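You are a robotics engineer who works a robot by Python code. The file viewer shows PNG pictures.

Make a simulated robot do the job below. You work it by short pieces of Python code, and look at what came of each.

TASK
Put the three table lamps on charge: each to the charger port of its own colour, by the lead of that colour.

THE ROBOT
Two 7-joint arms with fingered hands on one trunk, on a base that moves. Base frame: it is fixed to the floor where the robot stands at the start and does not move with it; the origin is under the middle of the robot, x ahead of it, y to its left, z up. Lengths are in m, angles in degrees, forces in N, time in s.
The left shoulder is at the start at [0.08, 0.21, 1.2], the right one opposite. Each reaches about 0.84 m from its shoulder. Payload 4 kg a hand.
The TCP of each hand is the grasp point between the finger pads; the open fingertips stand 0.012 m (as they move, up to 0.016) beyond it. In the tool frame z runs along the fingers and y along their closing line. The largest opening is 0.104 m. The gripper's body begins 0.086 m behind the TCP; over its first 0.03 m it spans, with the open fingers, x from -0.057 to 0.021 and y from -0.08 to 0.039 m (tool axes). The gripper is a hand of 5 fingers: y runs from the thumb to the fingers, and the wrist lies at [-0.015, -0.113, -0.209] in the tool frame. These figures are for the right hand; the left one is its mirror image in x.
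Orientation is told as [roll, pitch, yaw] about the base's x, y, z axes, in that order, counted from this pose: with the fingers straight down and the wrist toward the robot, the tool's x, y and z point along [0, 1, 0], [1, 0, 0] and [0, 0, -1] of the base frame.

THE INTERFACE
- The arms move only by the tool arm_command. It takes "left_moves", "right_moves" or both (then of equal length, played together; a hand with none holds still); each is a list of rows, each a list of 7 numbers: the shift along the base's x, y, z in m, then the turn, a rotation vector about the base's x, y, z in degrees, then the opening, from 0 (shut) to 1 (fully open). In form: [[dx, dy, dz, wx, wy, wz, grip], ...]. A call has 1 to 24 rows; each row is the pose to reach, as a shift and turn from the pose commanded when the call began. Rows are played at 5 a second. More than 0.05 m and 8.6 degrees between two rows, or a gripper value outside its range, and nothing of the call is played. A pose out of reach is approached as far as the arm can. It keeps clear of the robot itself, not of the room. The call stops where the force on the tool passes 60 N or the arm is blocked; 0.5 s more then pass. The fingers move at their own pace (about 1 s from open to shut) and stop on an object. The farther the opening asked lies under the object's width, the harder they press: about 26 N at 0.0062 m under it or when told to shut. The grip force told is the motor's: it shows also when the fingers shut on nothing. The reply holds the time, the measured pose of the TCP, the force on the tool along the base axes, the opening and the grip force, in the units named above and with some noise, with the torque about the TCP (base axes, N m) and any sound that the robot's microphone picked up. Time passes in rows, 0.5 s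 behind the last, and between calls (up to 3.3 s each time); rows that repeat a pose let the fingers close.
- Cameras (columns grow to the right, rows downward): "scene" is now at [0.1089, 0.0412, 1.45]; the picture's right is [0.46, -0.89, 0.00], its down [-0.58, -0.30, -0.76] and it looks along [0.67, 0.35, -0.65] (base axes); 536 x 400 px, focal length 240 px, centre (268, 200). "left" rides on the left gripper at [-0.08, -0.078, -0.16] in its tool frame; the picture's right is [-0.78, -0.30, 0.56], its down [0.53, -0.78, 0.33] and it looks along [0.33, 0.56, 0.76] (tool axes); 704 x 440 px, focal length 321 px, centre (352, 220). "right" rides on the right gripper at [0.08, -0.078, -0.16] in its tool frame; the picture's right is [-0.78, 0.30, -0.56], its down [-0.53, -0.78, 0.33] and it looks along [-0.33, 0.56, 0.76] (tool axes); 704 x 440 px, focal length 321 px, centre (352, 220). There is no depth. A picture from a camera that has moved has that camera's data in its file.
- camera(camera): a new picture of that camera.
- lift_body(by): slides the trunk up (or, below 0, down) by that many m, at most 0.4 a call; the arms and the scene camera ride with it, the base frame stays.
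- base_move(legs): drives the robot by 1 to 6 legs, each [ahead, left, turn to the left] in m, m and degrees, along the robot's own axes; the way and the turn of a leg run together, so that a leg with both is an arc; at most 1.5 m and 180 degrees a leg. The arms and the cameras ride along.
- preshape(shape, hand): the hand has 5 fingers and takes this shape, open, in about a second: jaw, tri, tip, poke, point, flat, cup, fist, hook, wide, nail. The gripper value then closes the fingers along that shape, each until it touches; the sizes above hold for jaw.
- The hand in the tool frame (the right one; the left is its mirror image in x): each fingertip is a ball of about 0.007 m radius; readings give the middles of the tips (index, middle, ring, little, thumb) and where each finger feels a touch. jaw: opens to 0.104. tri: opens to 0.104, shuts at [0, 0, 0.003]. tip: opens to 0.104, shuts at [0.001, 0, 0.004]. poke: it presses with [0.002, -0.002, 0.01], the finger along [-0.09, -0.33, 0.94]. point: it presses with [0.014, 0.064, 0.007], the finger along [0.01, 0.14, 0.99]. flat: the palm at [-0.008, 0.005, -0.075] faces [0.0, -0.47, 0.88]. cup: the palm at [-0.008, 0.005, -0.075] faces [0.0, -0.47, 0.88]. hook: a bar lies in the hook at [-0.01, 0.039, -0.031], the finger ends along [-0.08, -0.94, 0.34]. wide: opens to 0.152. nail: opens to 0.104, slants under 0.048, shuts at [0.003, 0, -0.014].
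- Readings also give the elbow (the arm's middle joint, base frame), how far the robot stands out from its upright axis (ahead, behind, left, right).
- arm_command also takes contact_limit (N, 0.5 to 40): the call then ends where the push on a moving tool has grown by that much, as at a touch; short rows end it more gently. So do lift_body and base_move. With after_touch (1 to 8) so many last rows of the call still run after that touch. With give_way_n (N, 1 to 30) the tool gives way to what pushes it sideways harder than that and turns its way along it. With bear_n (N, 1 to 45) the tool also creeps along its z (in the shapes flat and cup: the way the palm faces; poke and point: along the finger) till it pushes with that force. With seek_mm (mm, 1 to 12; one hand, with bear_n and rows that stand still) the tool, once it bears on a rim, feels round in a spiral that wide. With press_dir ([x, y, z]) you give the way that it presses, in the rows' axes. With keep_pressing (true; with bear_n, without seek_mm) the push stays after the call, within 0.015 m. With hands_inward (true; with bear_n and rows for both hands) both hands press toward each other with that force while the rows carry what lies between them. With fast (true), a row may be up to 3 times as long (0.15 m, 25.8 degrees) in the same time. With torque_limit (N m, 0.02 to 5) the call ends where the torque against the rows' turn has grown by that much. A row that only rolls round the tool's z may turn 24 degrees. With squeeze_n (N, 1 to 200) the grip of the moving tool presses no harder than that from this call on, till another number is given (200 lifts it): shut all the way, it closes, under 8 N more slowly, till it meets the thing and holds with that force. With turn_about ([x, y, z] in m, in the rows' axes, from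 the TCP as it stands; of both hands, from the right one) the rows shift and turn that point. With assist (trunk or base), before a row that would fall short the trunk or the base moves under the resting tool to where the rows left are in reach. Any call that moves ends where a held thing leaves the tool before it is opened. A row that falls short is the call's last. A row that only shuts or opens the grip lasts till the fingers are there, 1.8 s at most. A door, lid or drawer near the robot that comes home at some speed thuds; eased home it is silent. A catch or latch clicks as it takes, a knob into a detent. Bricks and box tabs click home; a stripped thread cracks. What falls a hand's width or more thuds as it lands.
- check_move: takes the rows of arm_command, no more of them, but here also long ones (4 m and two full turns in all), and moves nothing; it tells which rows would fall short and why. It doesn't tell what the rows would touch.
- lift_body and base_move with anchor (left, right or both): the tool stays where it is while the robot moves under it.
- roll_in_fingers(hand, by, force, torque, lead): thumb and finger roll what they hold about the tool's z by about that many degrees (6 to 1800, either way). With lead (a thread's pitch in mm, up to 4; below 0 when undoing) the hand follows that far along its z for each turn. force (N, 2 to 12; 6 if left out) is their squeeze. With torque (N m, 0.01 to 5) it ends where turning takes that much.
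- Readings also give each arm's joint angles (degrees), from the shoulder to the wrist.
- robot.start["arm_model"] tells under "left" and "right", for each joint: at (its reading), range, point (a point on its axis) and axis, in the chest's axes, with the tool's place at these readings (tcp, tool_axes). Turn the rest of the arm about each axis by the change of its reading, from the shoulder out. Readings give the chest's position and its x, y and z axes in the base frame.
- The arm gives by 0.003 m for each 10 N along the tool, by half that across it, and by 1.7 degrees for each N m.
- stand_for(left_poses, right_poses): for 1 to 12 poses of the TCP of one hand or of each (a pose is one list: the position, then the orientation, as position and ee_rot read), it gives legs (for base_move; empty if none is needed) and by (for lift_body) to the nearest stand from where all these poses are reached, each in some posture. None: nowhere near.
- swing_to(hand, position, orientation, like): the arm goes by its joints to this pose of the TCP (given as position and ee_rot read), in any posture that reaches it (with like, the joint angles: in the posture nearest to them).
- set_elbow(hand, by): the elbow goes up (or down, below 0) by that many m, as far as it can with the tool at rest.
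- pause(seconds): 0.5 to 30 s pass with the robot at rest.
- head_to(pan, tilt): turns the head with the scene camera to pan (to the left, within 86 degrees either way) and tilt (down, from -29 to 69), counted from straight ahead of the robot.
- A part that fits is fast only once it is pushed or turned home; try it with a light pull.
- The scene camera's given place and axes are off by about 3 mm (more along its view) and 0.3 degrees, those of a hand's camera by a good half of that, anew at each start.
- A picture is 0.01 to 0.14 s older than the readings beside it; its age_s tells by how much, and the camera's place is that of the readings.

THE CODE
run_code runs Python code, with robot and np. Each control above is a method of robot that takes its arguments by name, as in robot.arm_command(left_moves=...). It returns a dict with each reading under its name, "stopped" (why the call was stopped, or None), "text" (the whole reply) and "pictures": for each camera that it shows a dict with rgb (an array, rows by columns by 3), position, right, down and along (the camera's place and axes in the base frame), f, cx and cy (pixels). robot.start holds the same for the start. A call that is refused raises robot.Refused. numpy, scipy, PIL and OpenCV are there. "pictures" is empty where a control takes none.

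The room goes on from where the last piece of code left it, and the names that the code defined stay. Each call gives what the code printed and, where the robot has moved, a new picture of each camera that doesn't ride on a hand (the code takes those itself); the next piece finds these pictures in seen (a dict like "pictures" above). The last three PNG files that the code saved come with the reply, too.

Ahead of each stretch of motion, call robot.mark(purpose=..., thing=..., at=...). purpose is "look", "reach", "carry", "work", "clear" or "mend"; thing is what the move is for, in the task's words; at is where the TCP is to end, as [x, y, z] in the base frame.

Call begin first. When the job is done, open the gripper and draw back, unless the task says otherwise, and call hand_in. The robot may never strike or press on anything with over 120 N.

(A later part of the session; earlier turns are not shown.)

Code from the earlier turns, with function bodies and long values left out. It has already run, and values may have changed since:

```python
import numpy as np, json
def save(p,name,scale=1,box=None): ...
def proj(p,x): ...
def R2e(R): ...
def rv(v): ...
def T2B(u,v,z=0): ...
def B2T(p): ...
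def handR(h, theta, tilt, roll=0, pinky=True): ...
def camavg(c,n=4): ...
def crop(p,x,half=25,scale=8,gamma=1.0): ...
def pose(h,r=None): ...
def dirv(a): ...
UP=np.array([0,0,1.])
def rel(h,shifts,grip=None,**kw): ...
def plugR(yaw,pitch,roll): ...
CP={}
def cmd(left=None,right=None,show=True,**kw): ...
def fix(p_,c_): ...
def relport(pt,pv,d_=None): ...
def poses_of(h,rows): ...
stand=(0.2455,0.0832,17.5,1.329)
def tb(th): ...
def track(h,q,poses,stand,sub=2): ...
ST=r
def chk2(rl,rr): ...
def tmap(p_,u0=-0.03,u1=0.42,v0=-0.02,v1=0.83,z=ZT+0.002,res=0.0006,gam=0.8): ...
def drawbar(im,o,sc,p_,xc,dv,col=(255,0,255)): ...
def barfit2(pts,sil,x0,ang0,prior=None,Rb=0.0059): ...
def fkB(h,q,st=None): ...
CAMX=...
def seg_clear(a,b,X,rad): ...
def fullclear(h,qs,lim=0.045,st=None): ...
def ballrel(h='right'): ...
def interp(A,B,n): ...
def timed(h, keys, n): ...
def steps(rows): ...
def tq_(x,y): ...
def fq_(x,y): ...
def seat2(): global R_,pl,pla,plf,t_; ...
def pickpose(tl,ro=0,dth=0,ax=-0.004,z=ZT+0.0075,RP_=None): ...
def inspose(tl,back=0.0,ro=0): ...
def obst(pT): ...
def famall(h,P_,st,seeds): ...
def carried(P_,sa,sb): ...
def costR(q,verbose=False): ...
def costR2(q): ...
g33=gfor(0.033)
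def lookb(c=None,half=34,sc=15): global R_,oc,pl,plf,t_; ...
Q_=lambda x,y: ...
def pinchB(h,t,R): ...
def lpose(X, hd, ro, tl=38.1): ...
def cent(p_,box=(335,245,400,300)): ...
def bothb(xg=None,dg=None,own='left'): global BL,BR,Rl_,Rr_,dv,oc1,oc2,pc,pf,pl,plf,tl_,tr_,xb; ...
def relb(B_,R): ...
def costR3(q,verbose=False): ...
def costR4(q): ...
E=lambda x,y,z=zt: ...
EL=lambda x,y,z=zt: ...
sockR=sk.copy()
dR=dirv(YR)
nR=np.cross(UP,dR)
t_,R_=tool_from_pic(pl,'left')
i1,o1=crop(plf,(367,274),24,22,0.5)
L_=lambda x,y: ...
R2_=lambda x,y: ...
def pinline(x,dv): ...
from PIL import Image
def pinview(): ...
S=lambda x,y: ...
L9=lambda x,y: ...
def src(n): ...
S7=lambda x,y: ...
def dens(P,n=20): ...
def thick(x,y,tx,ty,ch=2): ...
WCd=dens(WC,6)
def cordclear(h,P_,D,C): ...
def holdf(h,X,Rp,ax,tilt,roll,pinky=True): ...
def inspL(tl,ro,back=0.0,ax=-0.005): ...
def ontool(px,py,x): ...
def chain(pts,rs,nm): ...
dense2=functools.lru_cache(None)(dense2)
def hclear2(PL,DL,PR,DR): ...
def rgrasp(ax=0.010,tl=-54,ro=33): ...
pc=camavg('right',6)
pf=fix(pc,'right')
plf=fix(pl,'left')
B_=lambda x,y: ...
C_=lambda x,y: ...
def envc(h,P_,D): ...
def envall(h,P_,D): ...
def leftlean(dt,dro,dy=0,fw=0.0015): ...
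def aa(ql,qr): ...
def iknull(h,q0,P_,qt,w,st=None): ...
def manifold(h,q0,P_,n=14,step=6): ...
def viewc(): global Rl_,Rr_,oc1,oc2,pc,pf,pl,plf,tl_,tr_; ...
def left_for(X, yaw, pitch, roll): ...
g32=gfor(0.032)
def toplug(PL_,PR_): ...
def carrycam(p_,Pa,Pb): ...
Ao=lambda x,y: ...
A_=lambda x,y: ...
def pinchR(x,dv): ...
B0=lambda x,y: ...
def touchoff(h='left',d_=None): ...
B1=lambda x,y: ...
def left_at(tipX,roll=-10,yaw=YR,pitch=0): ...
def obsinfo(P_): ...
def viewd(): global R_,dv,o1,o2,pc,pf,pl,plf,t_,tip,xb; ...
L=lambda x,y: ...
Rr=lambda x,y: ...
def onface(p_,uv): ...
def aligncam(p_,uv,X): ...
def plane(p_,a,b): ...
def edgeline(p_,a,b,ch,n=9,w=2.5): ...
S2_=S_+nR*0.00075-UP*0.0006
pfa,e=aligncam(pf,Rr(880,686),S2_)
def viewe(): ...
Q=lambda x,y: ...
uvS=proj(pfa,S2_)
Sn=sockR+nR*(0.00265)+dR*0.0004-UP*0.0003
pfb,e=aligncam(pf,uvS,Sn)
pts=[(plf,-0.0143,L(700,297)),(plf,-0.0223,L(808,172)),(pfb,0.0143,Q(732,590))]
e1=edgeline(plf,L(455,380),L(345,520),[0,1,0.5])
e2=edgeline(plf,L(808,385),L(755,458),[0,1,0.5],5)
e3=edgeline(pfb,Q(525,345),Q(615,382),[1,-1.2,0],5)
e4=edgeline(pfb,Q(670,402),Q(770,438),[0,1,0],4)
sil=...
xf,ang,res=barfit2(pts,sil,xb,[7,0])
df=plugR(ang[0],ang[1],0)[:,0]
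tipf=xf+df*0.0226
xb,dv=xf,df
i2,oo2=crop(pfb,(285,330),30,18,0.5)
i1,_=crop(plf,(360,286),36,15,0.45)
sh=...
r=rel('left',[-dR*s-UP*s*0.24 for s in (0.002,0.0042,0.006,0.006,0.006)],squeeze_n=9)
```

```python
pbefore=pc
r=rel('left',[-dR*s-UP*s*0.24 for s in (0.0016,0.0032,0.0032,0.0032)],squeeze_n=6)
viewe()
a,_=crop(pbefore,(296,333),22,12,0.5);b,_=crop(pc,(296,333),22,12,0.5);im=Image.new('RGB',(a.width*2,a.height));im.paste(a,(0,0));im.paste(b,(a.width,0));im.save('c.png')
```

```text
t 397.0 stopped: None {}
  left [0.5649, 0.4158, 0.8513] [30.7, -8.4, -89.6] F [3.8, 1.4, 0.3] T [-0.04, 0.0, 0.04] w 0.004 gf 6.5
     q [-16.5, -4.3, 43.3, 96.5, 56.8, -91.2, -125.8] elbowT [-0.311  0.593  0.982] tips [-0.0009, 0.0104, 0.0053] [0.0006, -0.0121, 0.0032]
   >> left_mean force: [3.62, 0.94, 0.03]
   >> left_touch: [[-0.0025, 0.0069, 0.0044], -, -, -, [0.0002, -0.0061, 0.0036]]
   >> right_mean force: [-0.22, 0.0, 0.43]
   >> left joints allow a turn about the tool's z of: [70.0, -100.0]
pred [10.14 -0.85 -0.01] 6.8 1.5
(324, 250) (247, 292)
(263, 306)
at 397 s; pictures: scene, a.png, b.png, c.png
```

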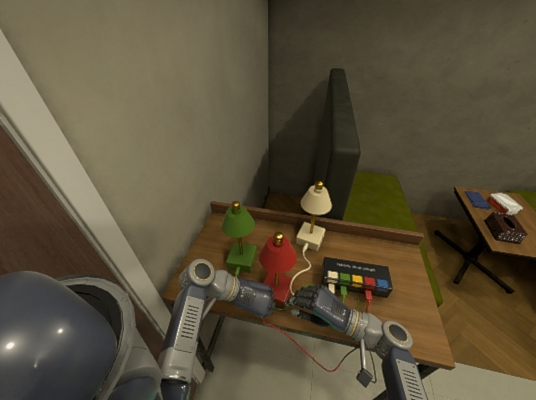

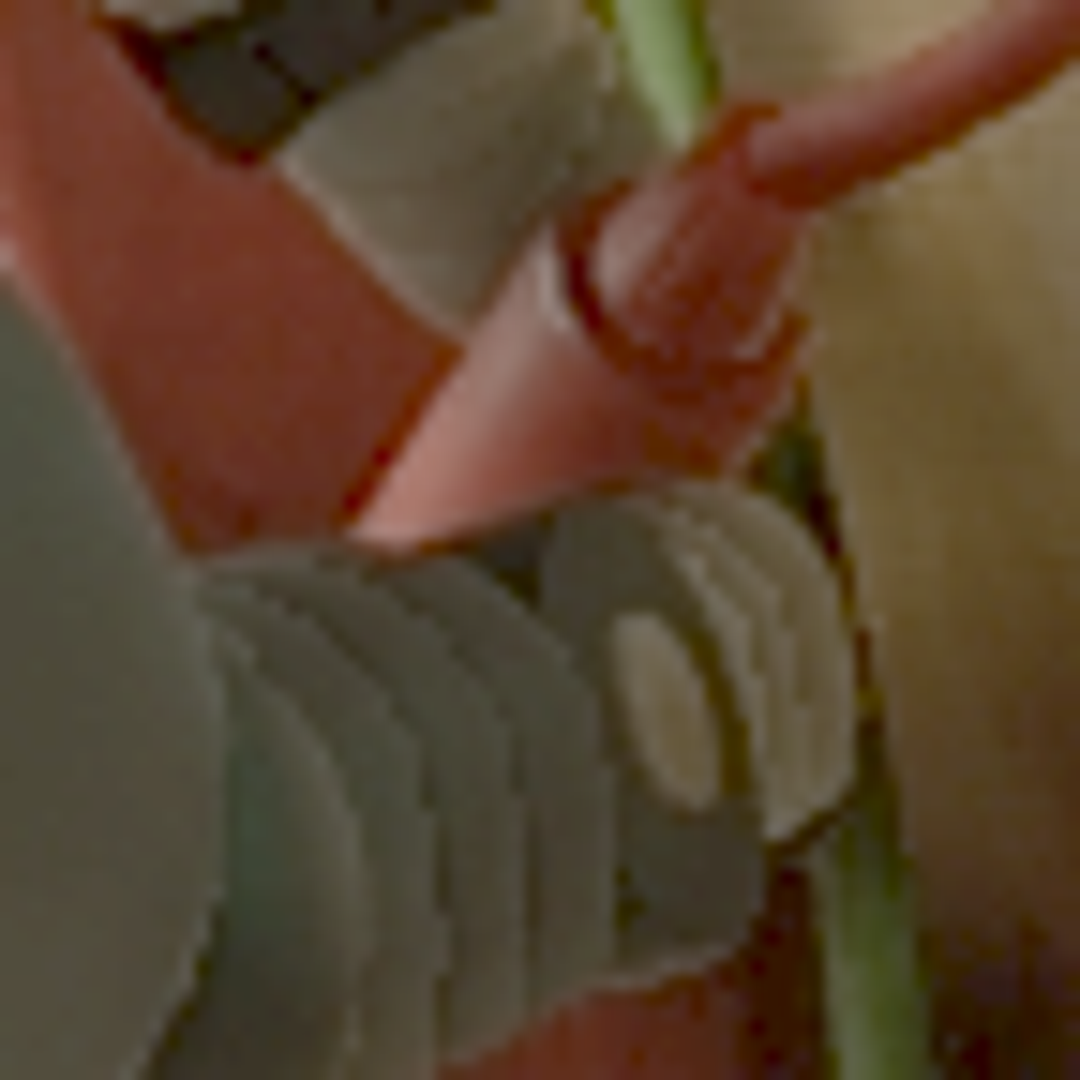

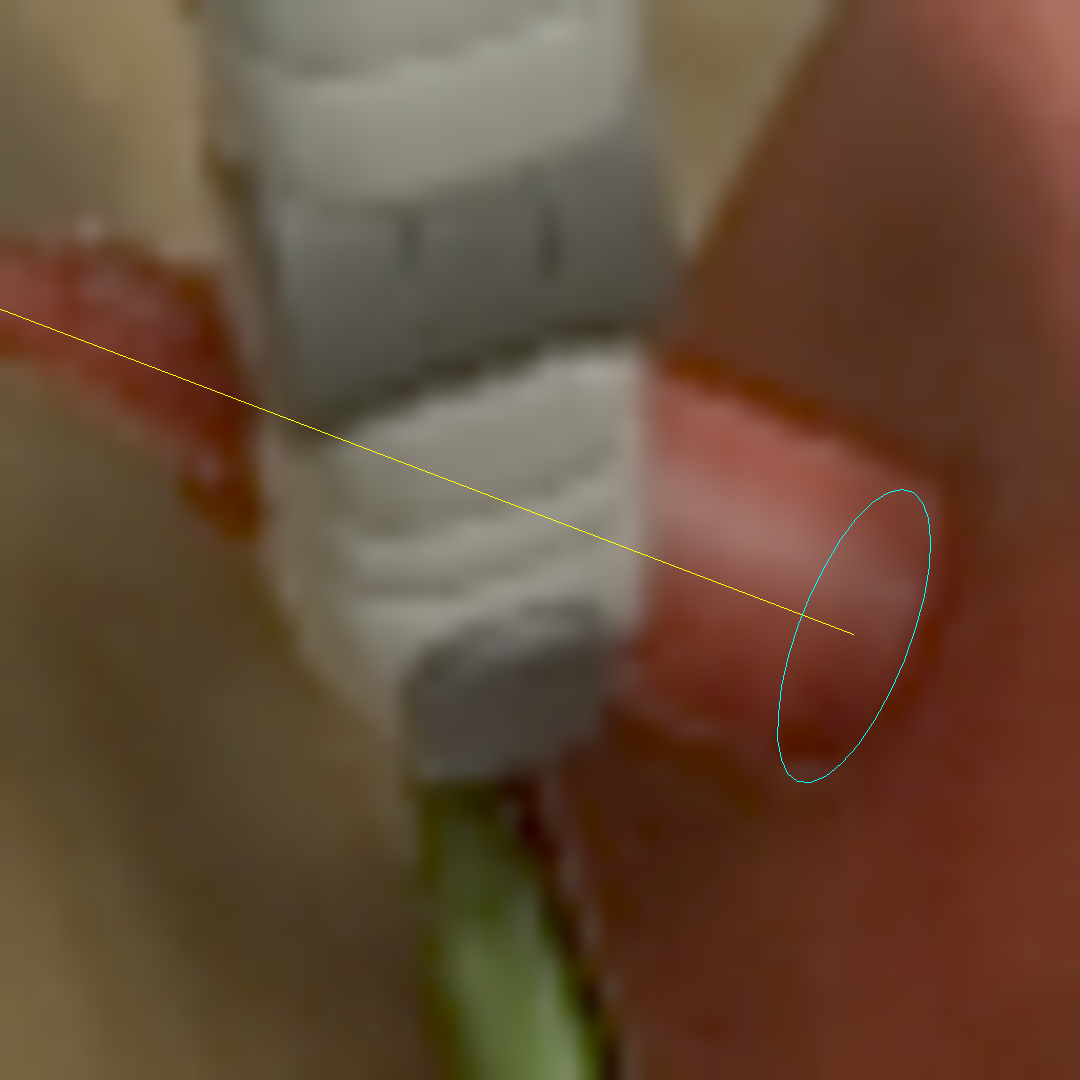

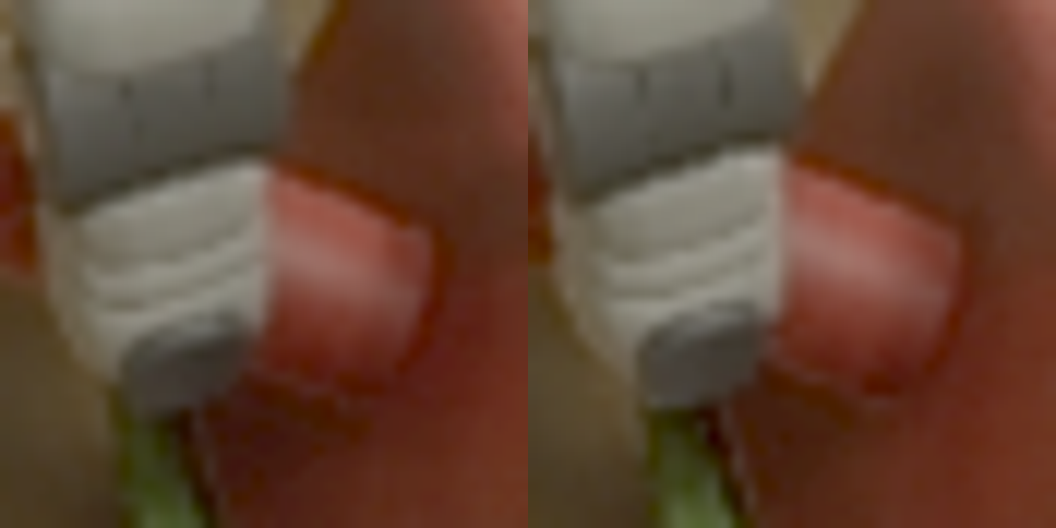

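```python
qL=np.array(ST['left_joint angles']);qR=np.array(ST['right_joint angles']);PLc=CP['left'];PRc=CP['right']
u1=dR*0.0024+UP*0.0005;bk=dirv(tb(180));rt=dirv(tb(-90));N=14;gO=0.6
PLend=(PLc[0]+bk*0.105+UP*0.085+rt*0.03,rv(UP*10)@rv(-nR*8)@PLc[1])
rl=timed('left',[(1,PLc[0]+u1,PLc[1],0.0),(2,PLc[0]+u1,PLc[1],g33),(5,PLc[0]+u1-PLc[1][:,2]*0.028,PLc[1],g33),(N,PLend[0],PLend[1],gO)],N)
RRend=rv(bk*14)@PRc[1]
PRend=(PRc[0]+bk*0.085+UP*0.075+rt*0.125,rv(UP*-28)@handR('right',0,0)@handR('right',0,0).T@RRend)
rr=timed('right',[(2,PRc[0],PRc[1],g32),(7,PRc[0]+bk*0.035+rt*0.055+UP*0.025,interp(PRc,PRend,10)[3][1],0.3),(N,PRend[0],PRend[1],gO)],N)
for w in rl+rr: w[6]=float(np.clip(w[6],0,1))
pL,pR=poses_of('left',rl),poses_of('right',rr);trL=track('left',qL,pL,stand);trR=track('right',qR,pR,stand)
print(steps(rl),steps(rr),B2T(PLend[0]),B2T(PRend[0]),R2e(PLend[1]),R2e(PRend[1]),trL[-1],trR[-1],sep='\n')
print(fullclear('left',[t[0] for t in trL],0.07),fullclear('right',[t[0] for t in trR],0.07))
print([envc('left',P_,round(0.015+0.104*w[6],3) if w[6] else 0.023) for P_,w in zip(pL,rl)][1::2],[envc('right',P_,round(0.015+0.104*w[6],3)) for P_,w in zip(pR,rr)][1::2])
print([aa(a[0],b[0])[0] for a,b in zip(trL,trR)],[float(round(cordclear('right',P_,0.05,WCd),3)) for P_ in pR][::3])
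for h,P_ in(('left',PLend),('right',PRend)):
    c=P_[0]+P_[1]@CAMX[h][0];A=CAMX[h][1]@P_[1].T;hs_=dense2(h,0.077)[0];XR=P_[0]+hs_[:,:3]@P_[1].T;keep=np.linalg.norm(XR-c,axis=1)>0.06
    for nm_,X in(('red',sockR-dR*0.01),('green',T2B(0.125,0.616,0.845)),('white',T2B(0.275,0.408,0.845)),('portW',T2B(0.135,0.31,0.85)),('portG',T2B(0.135,0.28,0.85)),('portR',T2B(0.135,0.215,0.85))):
        w=A@(X-c);print(h,nm_,round(352+321*w[0]/w[2]),round(220+321*w[1]/w[2]),round(w[2],2),round(seg_clear(c,X,XR[keep],hs_[keep,3])*1e3))
print(chk2(rl,rr))
```

```text
(np.float64(0.018), np.float64(2.1))
(np.float64(0.019), np.float64(3.6))
[-0.0752  0.4622  0.9329]
[-0.0708  0.3006  0.9848]
[ 38.61386084  -7.40238064 -80.90343354]
[  1.61492911 -44.28740439  65.29925991]
(array([  -8.,  -41.,   20.,  130.,   64.,  -62., -116.]), array([-0.47 ,  0.656,  1.065]), 0.0001)
(array([-10., -20.,  11., 115.,  81., -64., -78.]), array([-0.496,  0.187,  1.005]), 0.0)
{'red shade': (0.027, 17, 4), 'red stem': (0.037, 13, 2), 'red base': (0.007, 5, 2), 'table': (0.015, 5, 0), 'handle': (0.065, 31, 5)} {'red shade': (0.049, 12, 0), 'red base': (0.04, 5, 0), 'table': (0.051, 32, 1)}
[(9.3, 'red base', 'ttip'), (17.1, 'red base', 'ttip'), (28.8, 'red shade', 'MCP'), (46.8, 'red shade', 'L0.50'), (68.1, 'red shade', 'L1.00'), (91.5, 'red shade', 'L1.50'), (102.3, 'red shade', 'L1.75')] [(41.6, 'red base', 'ttip'), (59.0, 'red base', 'ttip'), (80.8, 'red shade', 'iDIP-iPIP'), (97.5, 'table', 'ttip'), (118.7, 'red shade', 'itip'), (139.8, 'red shade', 'itip'), (150.0, 'red shade', 'itip')]
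[21.0, 21.0, 25.0, 36.0, 54.0, 65.0, 78.0, 88.0, 99.0, 100.0, 101.0, 114.0, 122.0, 125.0] [0.048, 0.059, 0.1, 0.146, 0.183]
left red 430 383 0.27 16
left green 452 608 0.24 44
left white 349 390 0.48 -13
left portW 353 280 0.46 9
left portG 349 264 0.48 9
left portR 341 233 0.53 -3
right red 227 263 0.4 47
right green 233 217 0.54 54
right white 357 301 0.56 2
right portW 359 359 0.39 -10
right portG 376 379 0.38 -14
right portR 418 429 0.35 0
every row is in reach
left
at 397 s; pictures: scene
```

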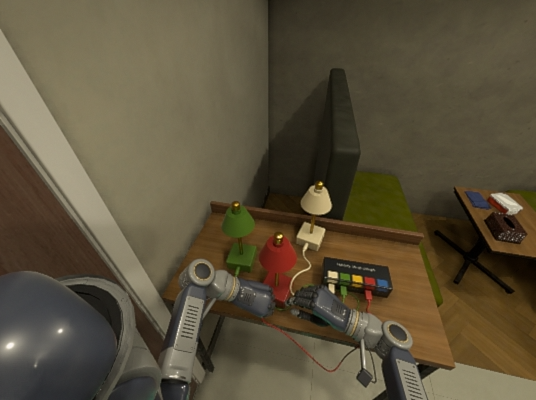

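```python
robot.mark(purpose='clear',thing='red lead, round plug',at=list(map(float,PLend[0])))
r=cmd(left=rl,right=rr)
pl=camavg('left',6);plf=fix(pl,'left');pc=camavg('right',8);pf=fix(pc,'right');ps_=camavg('scene',10)
save(pf,'a.png',2);save(plf,'b.png',2);save(ps_,'c.png',5,(170,170,430,390))
```

```text
t 401.8 stopped: None {}
  left [0.4705, 0.3557, 0.9347] [38.7, -7.5, -81.1] F [0.0, -0.1, -0.3] T [0.02, 0.02, 0.01] w 0.0608 gf 0.2
     q [-7.2, -40.7, 19.5, 130.2, 64.3, -62.4, -116.2] elbowT [-0.47   0.655  1.063] tips [0.0002, 0.0378, 0.004] [0.0, -0.0394, 0.0026]
  right [0.5239, 0.2012, 0.9842] [2.1, -44.2, 65.0] F [-0.3, -0.6, -0.3] T [0.01, 0.0, -0.01] w 0.0623 gf 0.1
     q [-9.6, -20.1, 10.7, 115.5, 81.3, -64.8, -78.1] elbowT [-0.496  0.187  1.007] tips [0.0, 0.0377, 0.0047] [0.0, -0.0393, 0.0029]
   >> left joints allow a turn about the tool's z of: [80.0, -60.0]
   >> right joints allow a turn about the tool's z of: [60.0, -280.0]
at 402 s; pictures: scene, a.png, b.png, c.png
```

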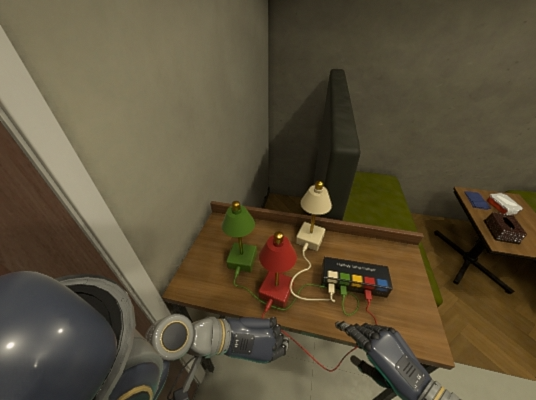

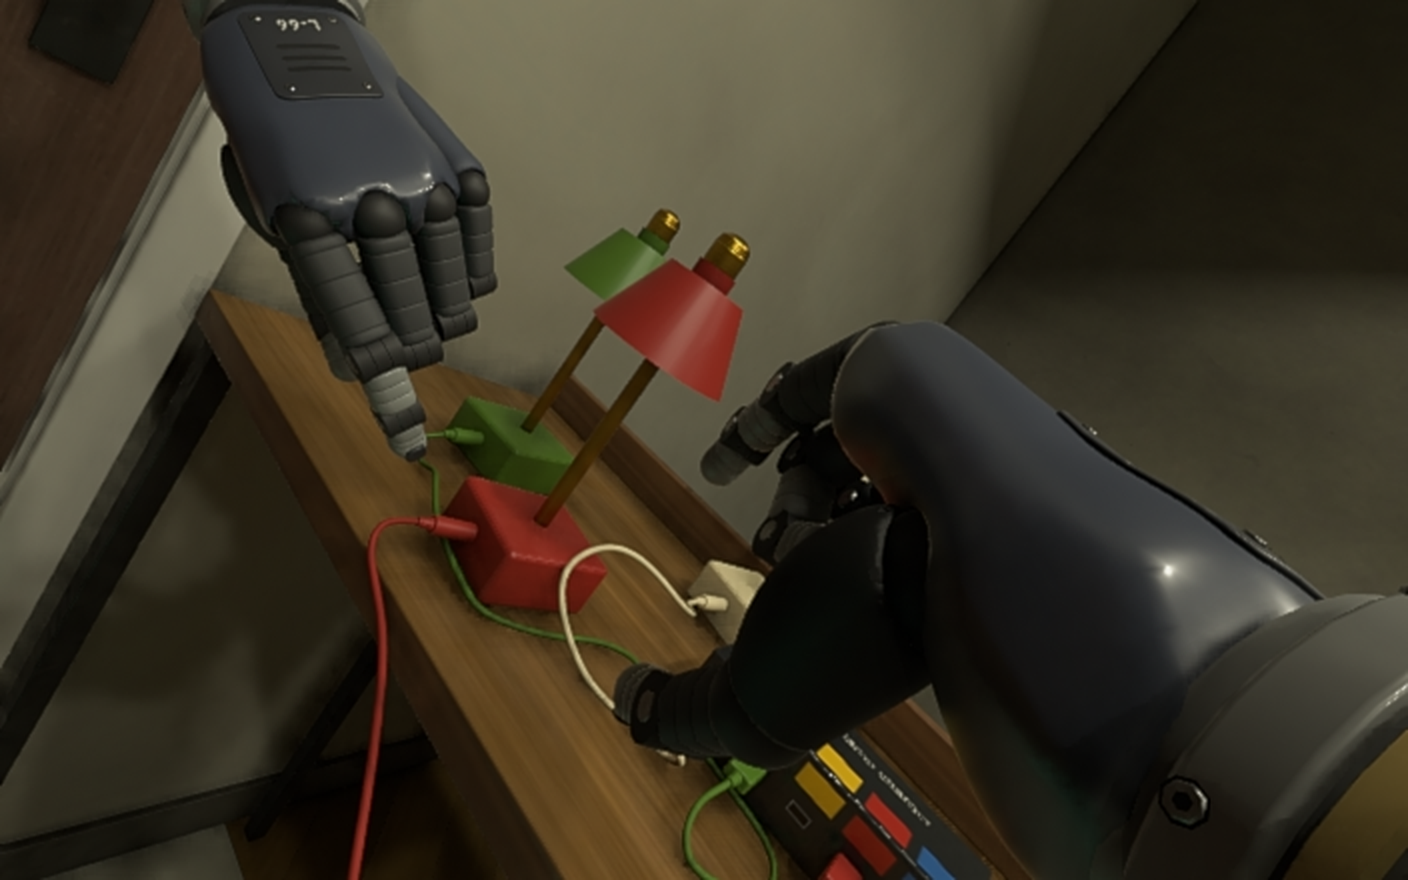

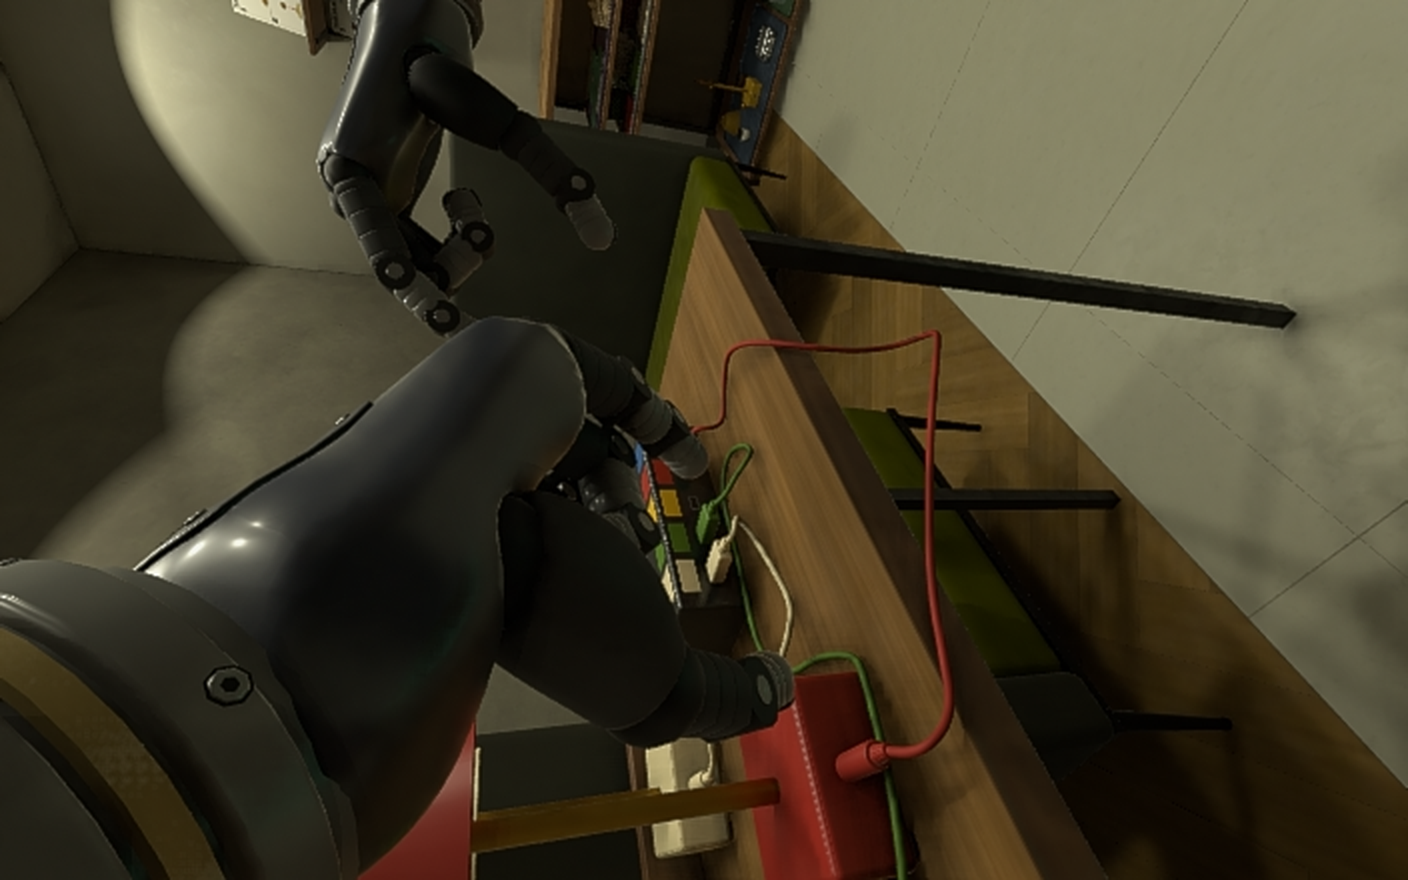

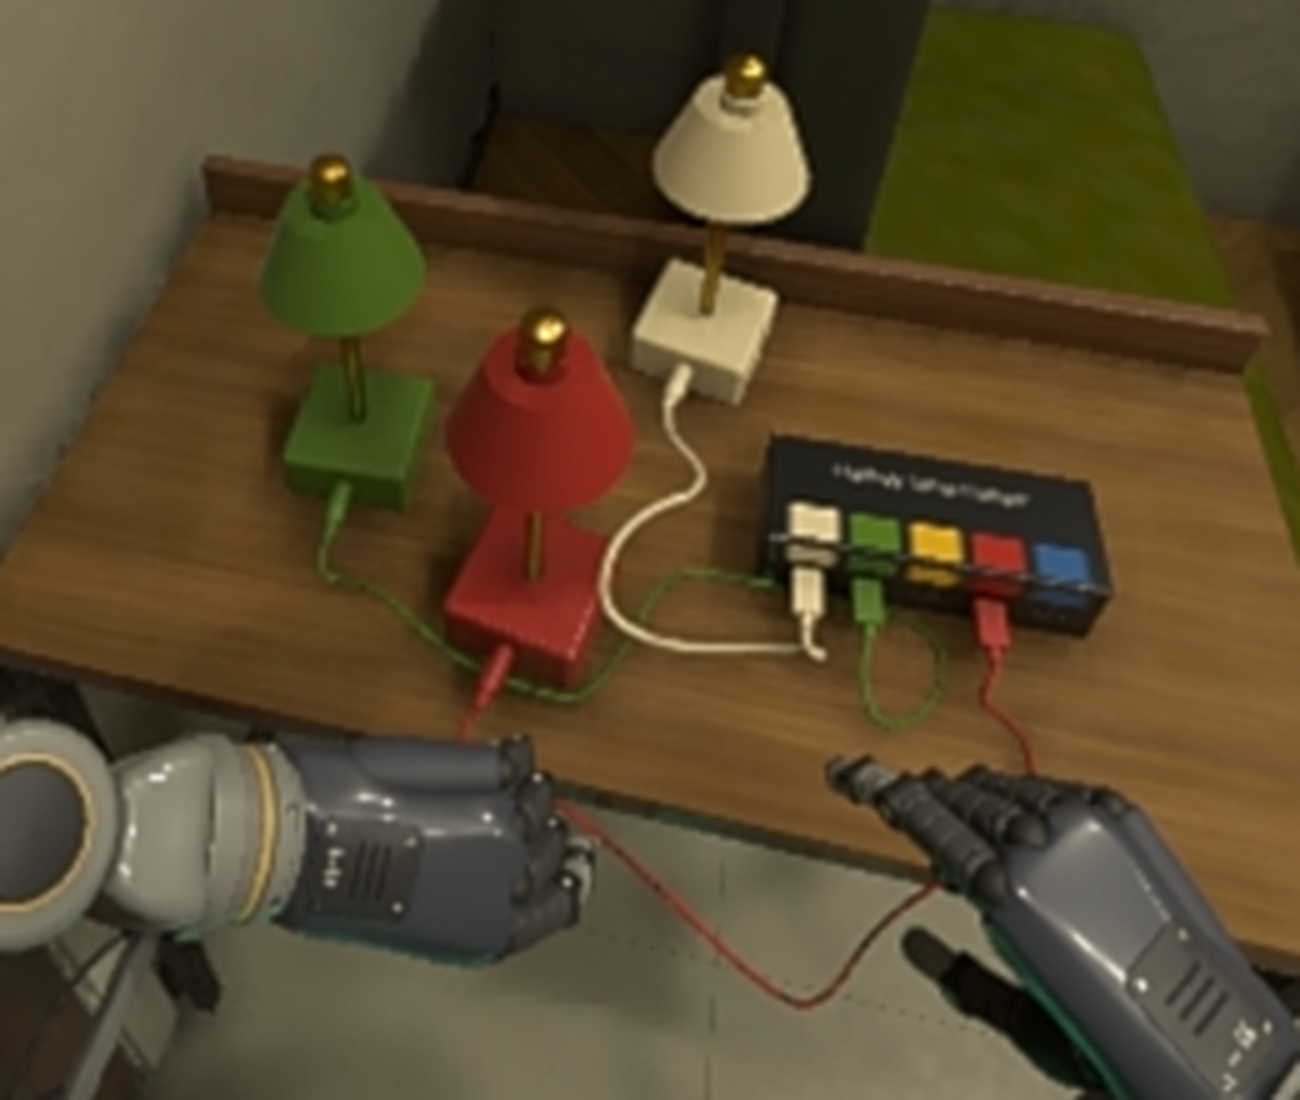

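```python
pc=camavg('right',14);pl=camavg('left',14)
tiles=[crop(pc,(226,263),22,12,0.55)[0],crop(pc,(232,218),22,12,0.55)[0],crop(pc,(355,301),22,12,0.55)[0],crop(pl,(432,380),22,12,0.5)[0],crop(pl,(356,272),26,10,0.45)[0],crop(pc,(398,410),29,9,0.55)[0]]
im=Image.new('RGB',(528*3,528*2))
for i,t in enumerate(tiles): im.paste(t,((i%3)*528,(i//3)*528))
im.save('a.png')
crop(camavg('scene',14),(350,290),32,16,0.7)[0].save('b.png')
p0=robot.start['pictures']['scene'];A=tmap(p0,res=0.0012);B=tmap(ps_,res=0.0012)
if not hasattr(A,'save'): A,B=Image.fromarray(A),Image.fromarray(B)
im=Image.new('RGB',(A.width,A.height*2));im.paste(A,(0,0));im.paste(B,(0,A.height));im=im.resize((im.width*3//2,im.height*3//2));im.save('c.png')
```

```text
at 402 s; pictures: a.png, b.png, c.png
```

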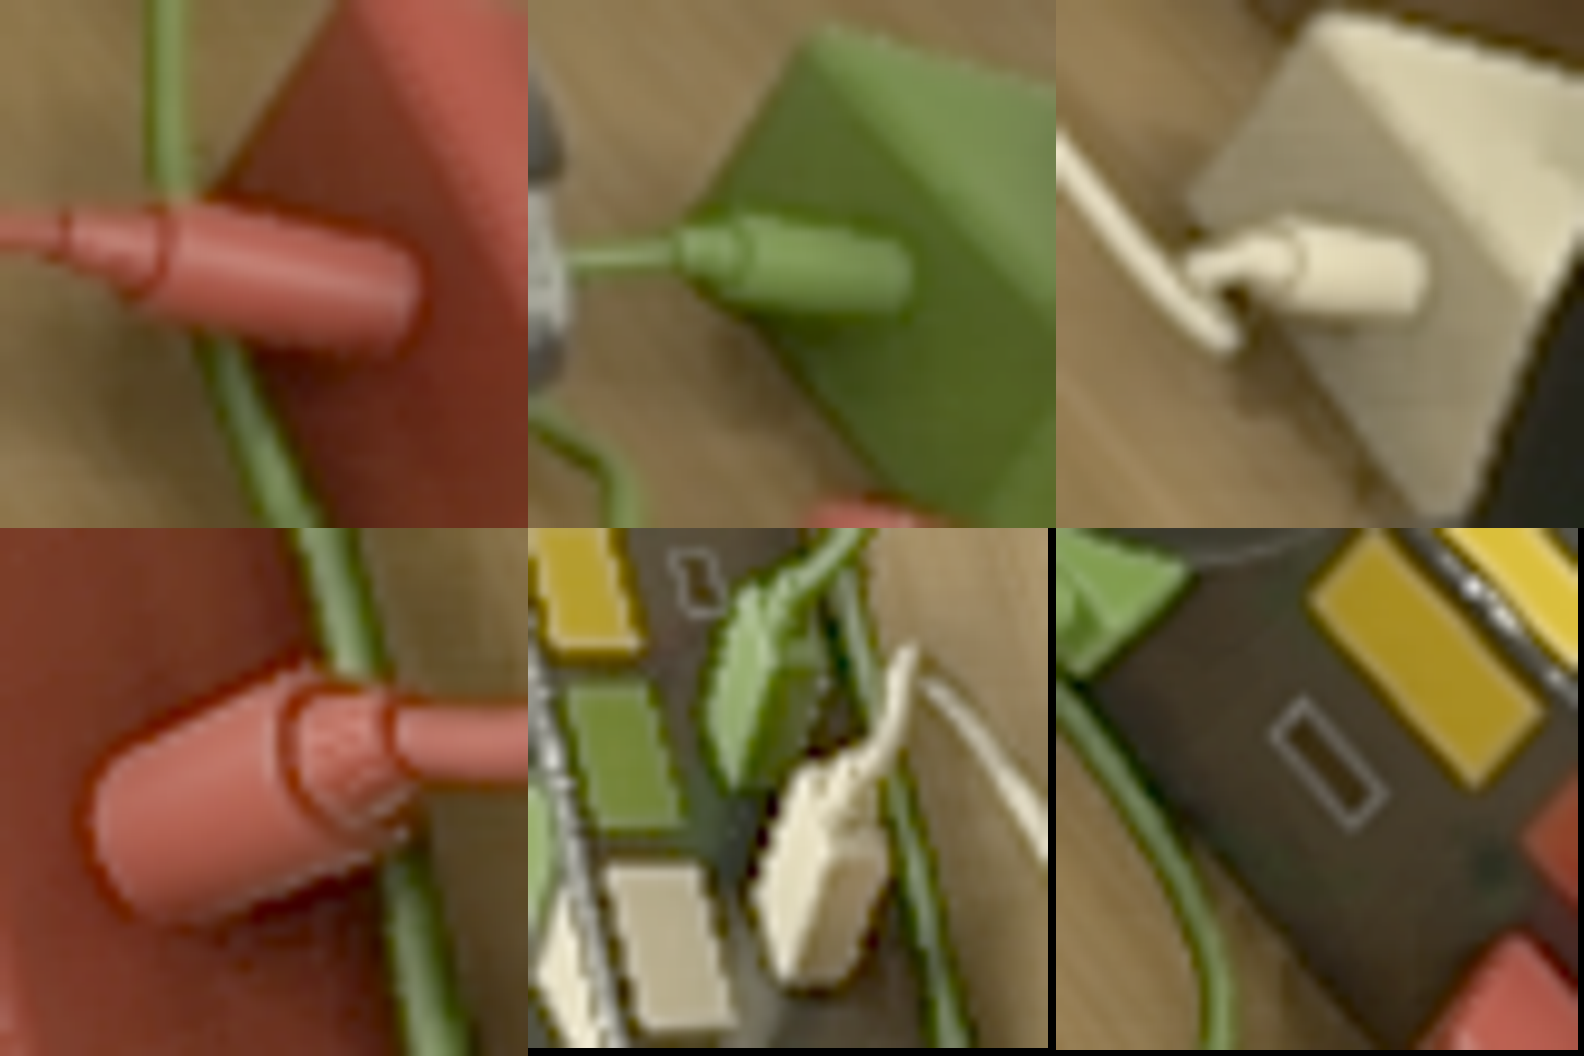

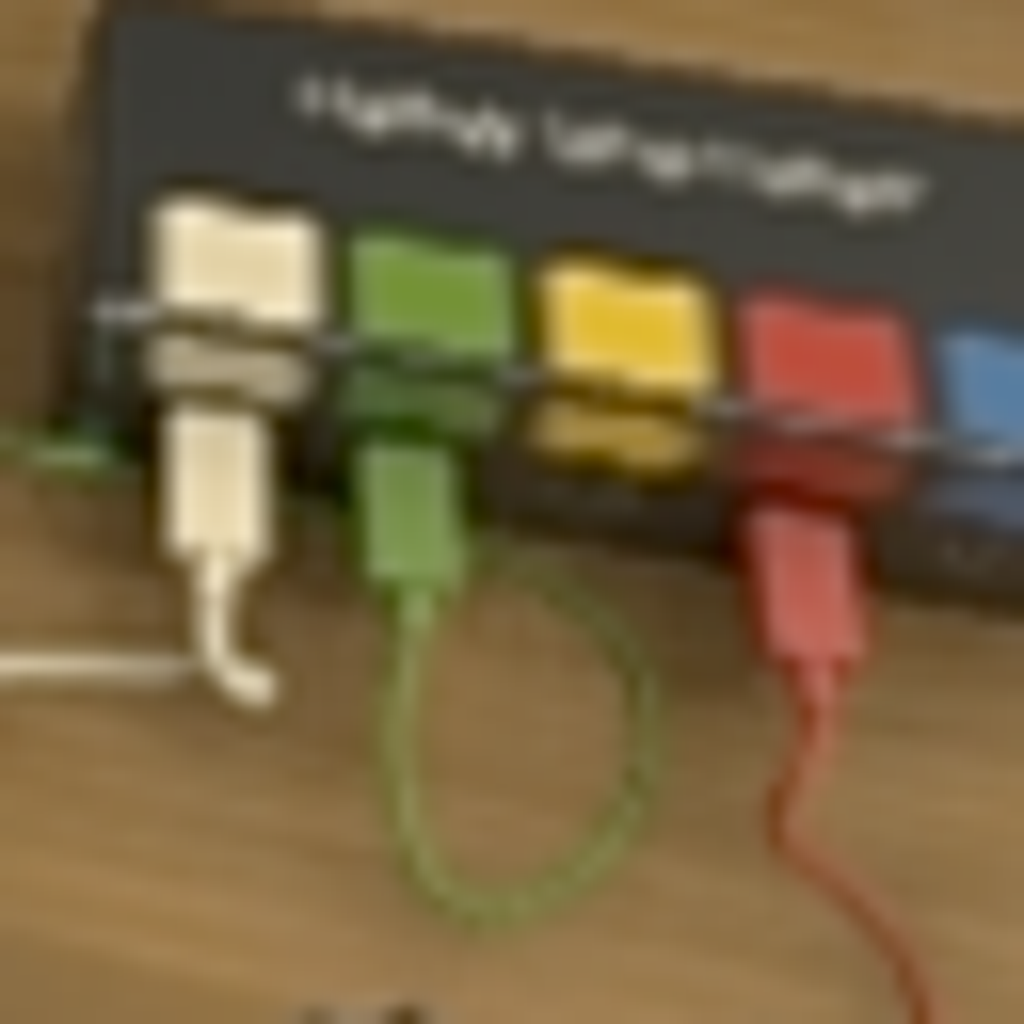

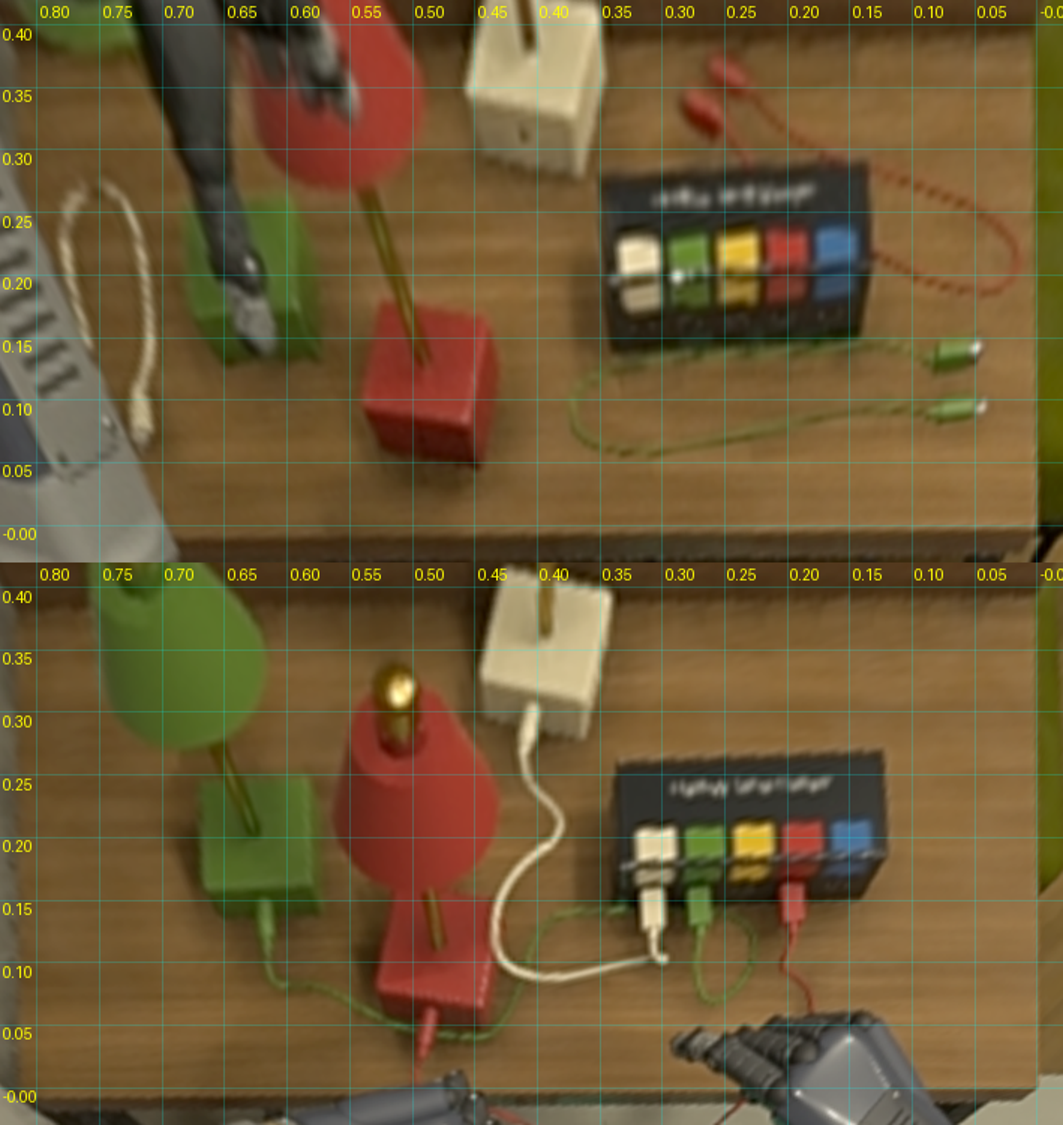

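Request:
hand_in()

```text
Handed in.
```

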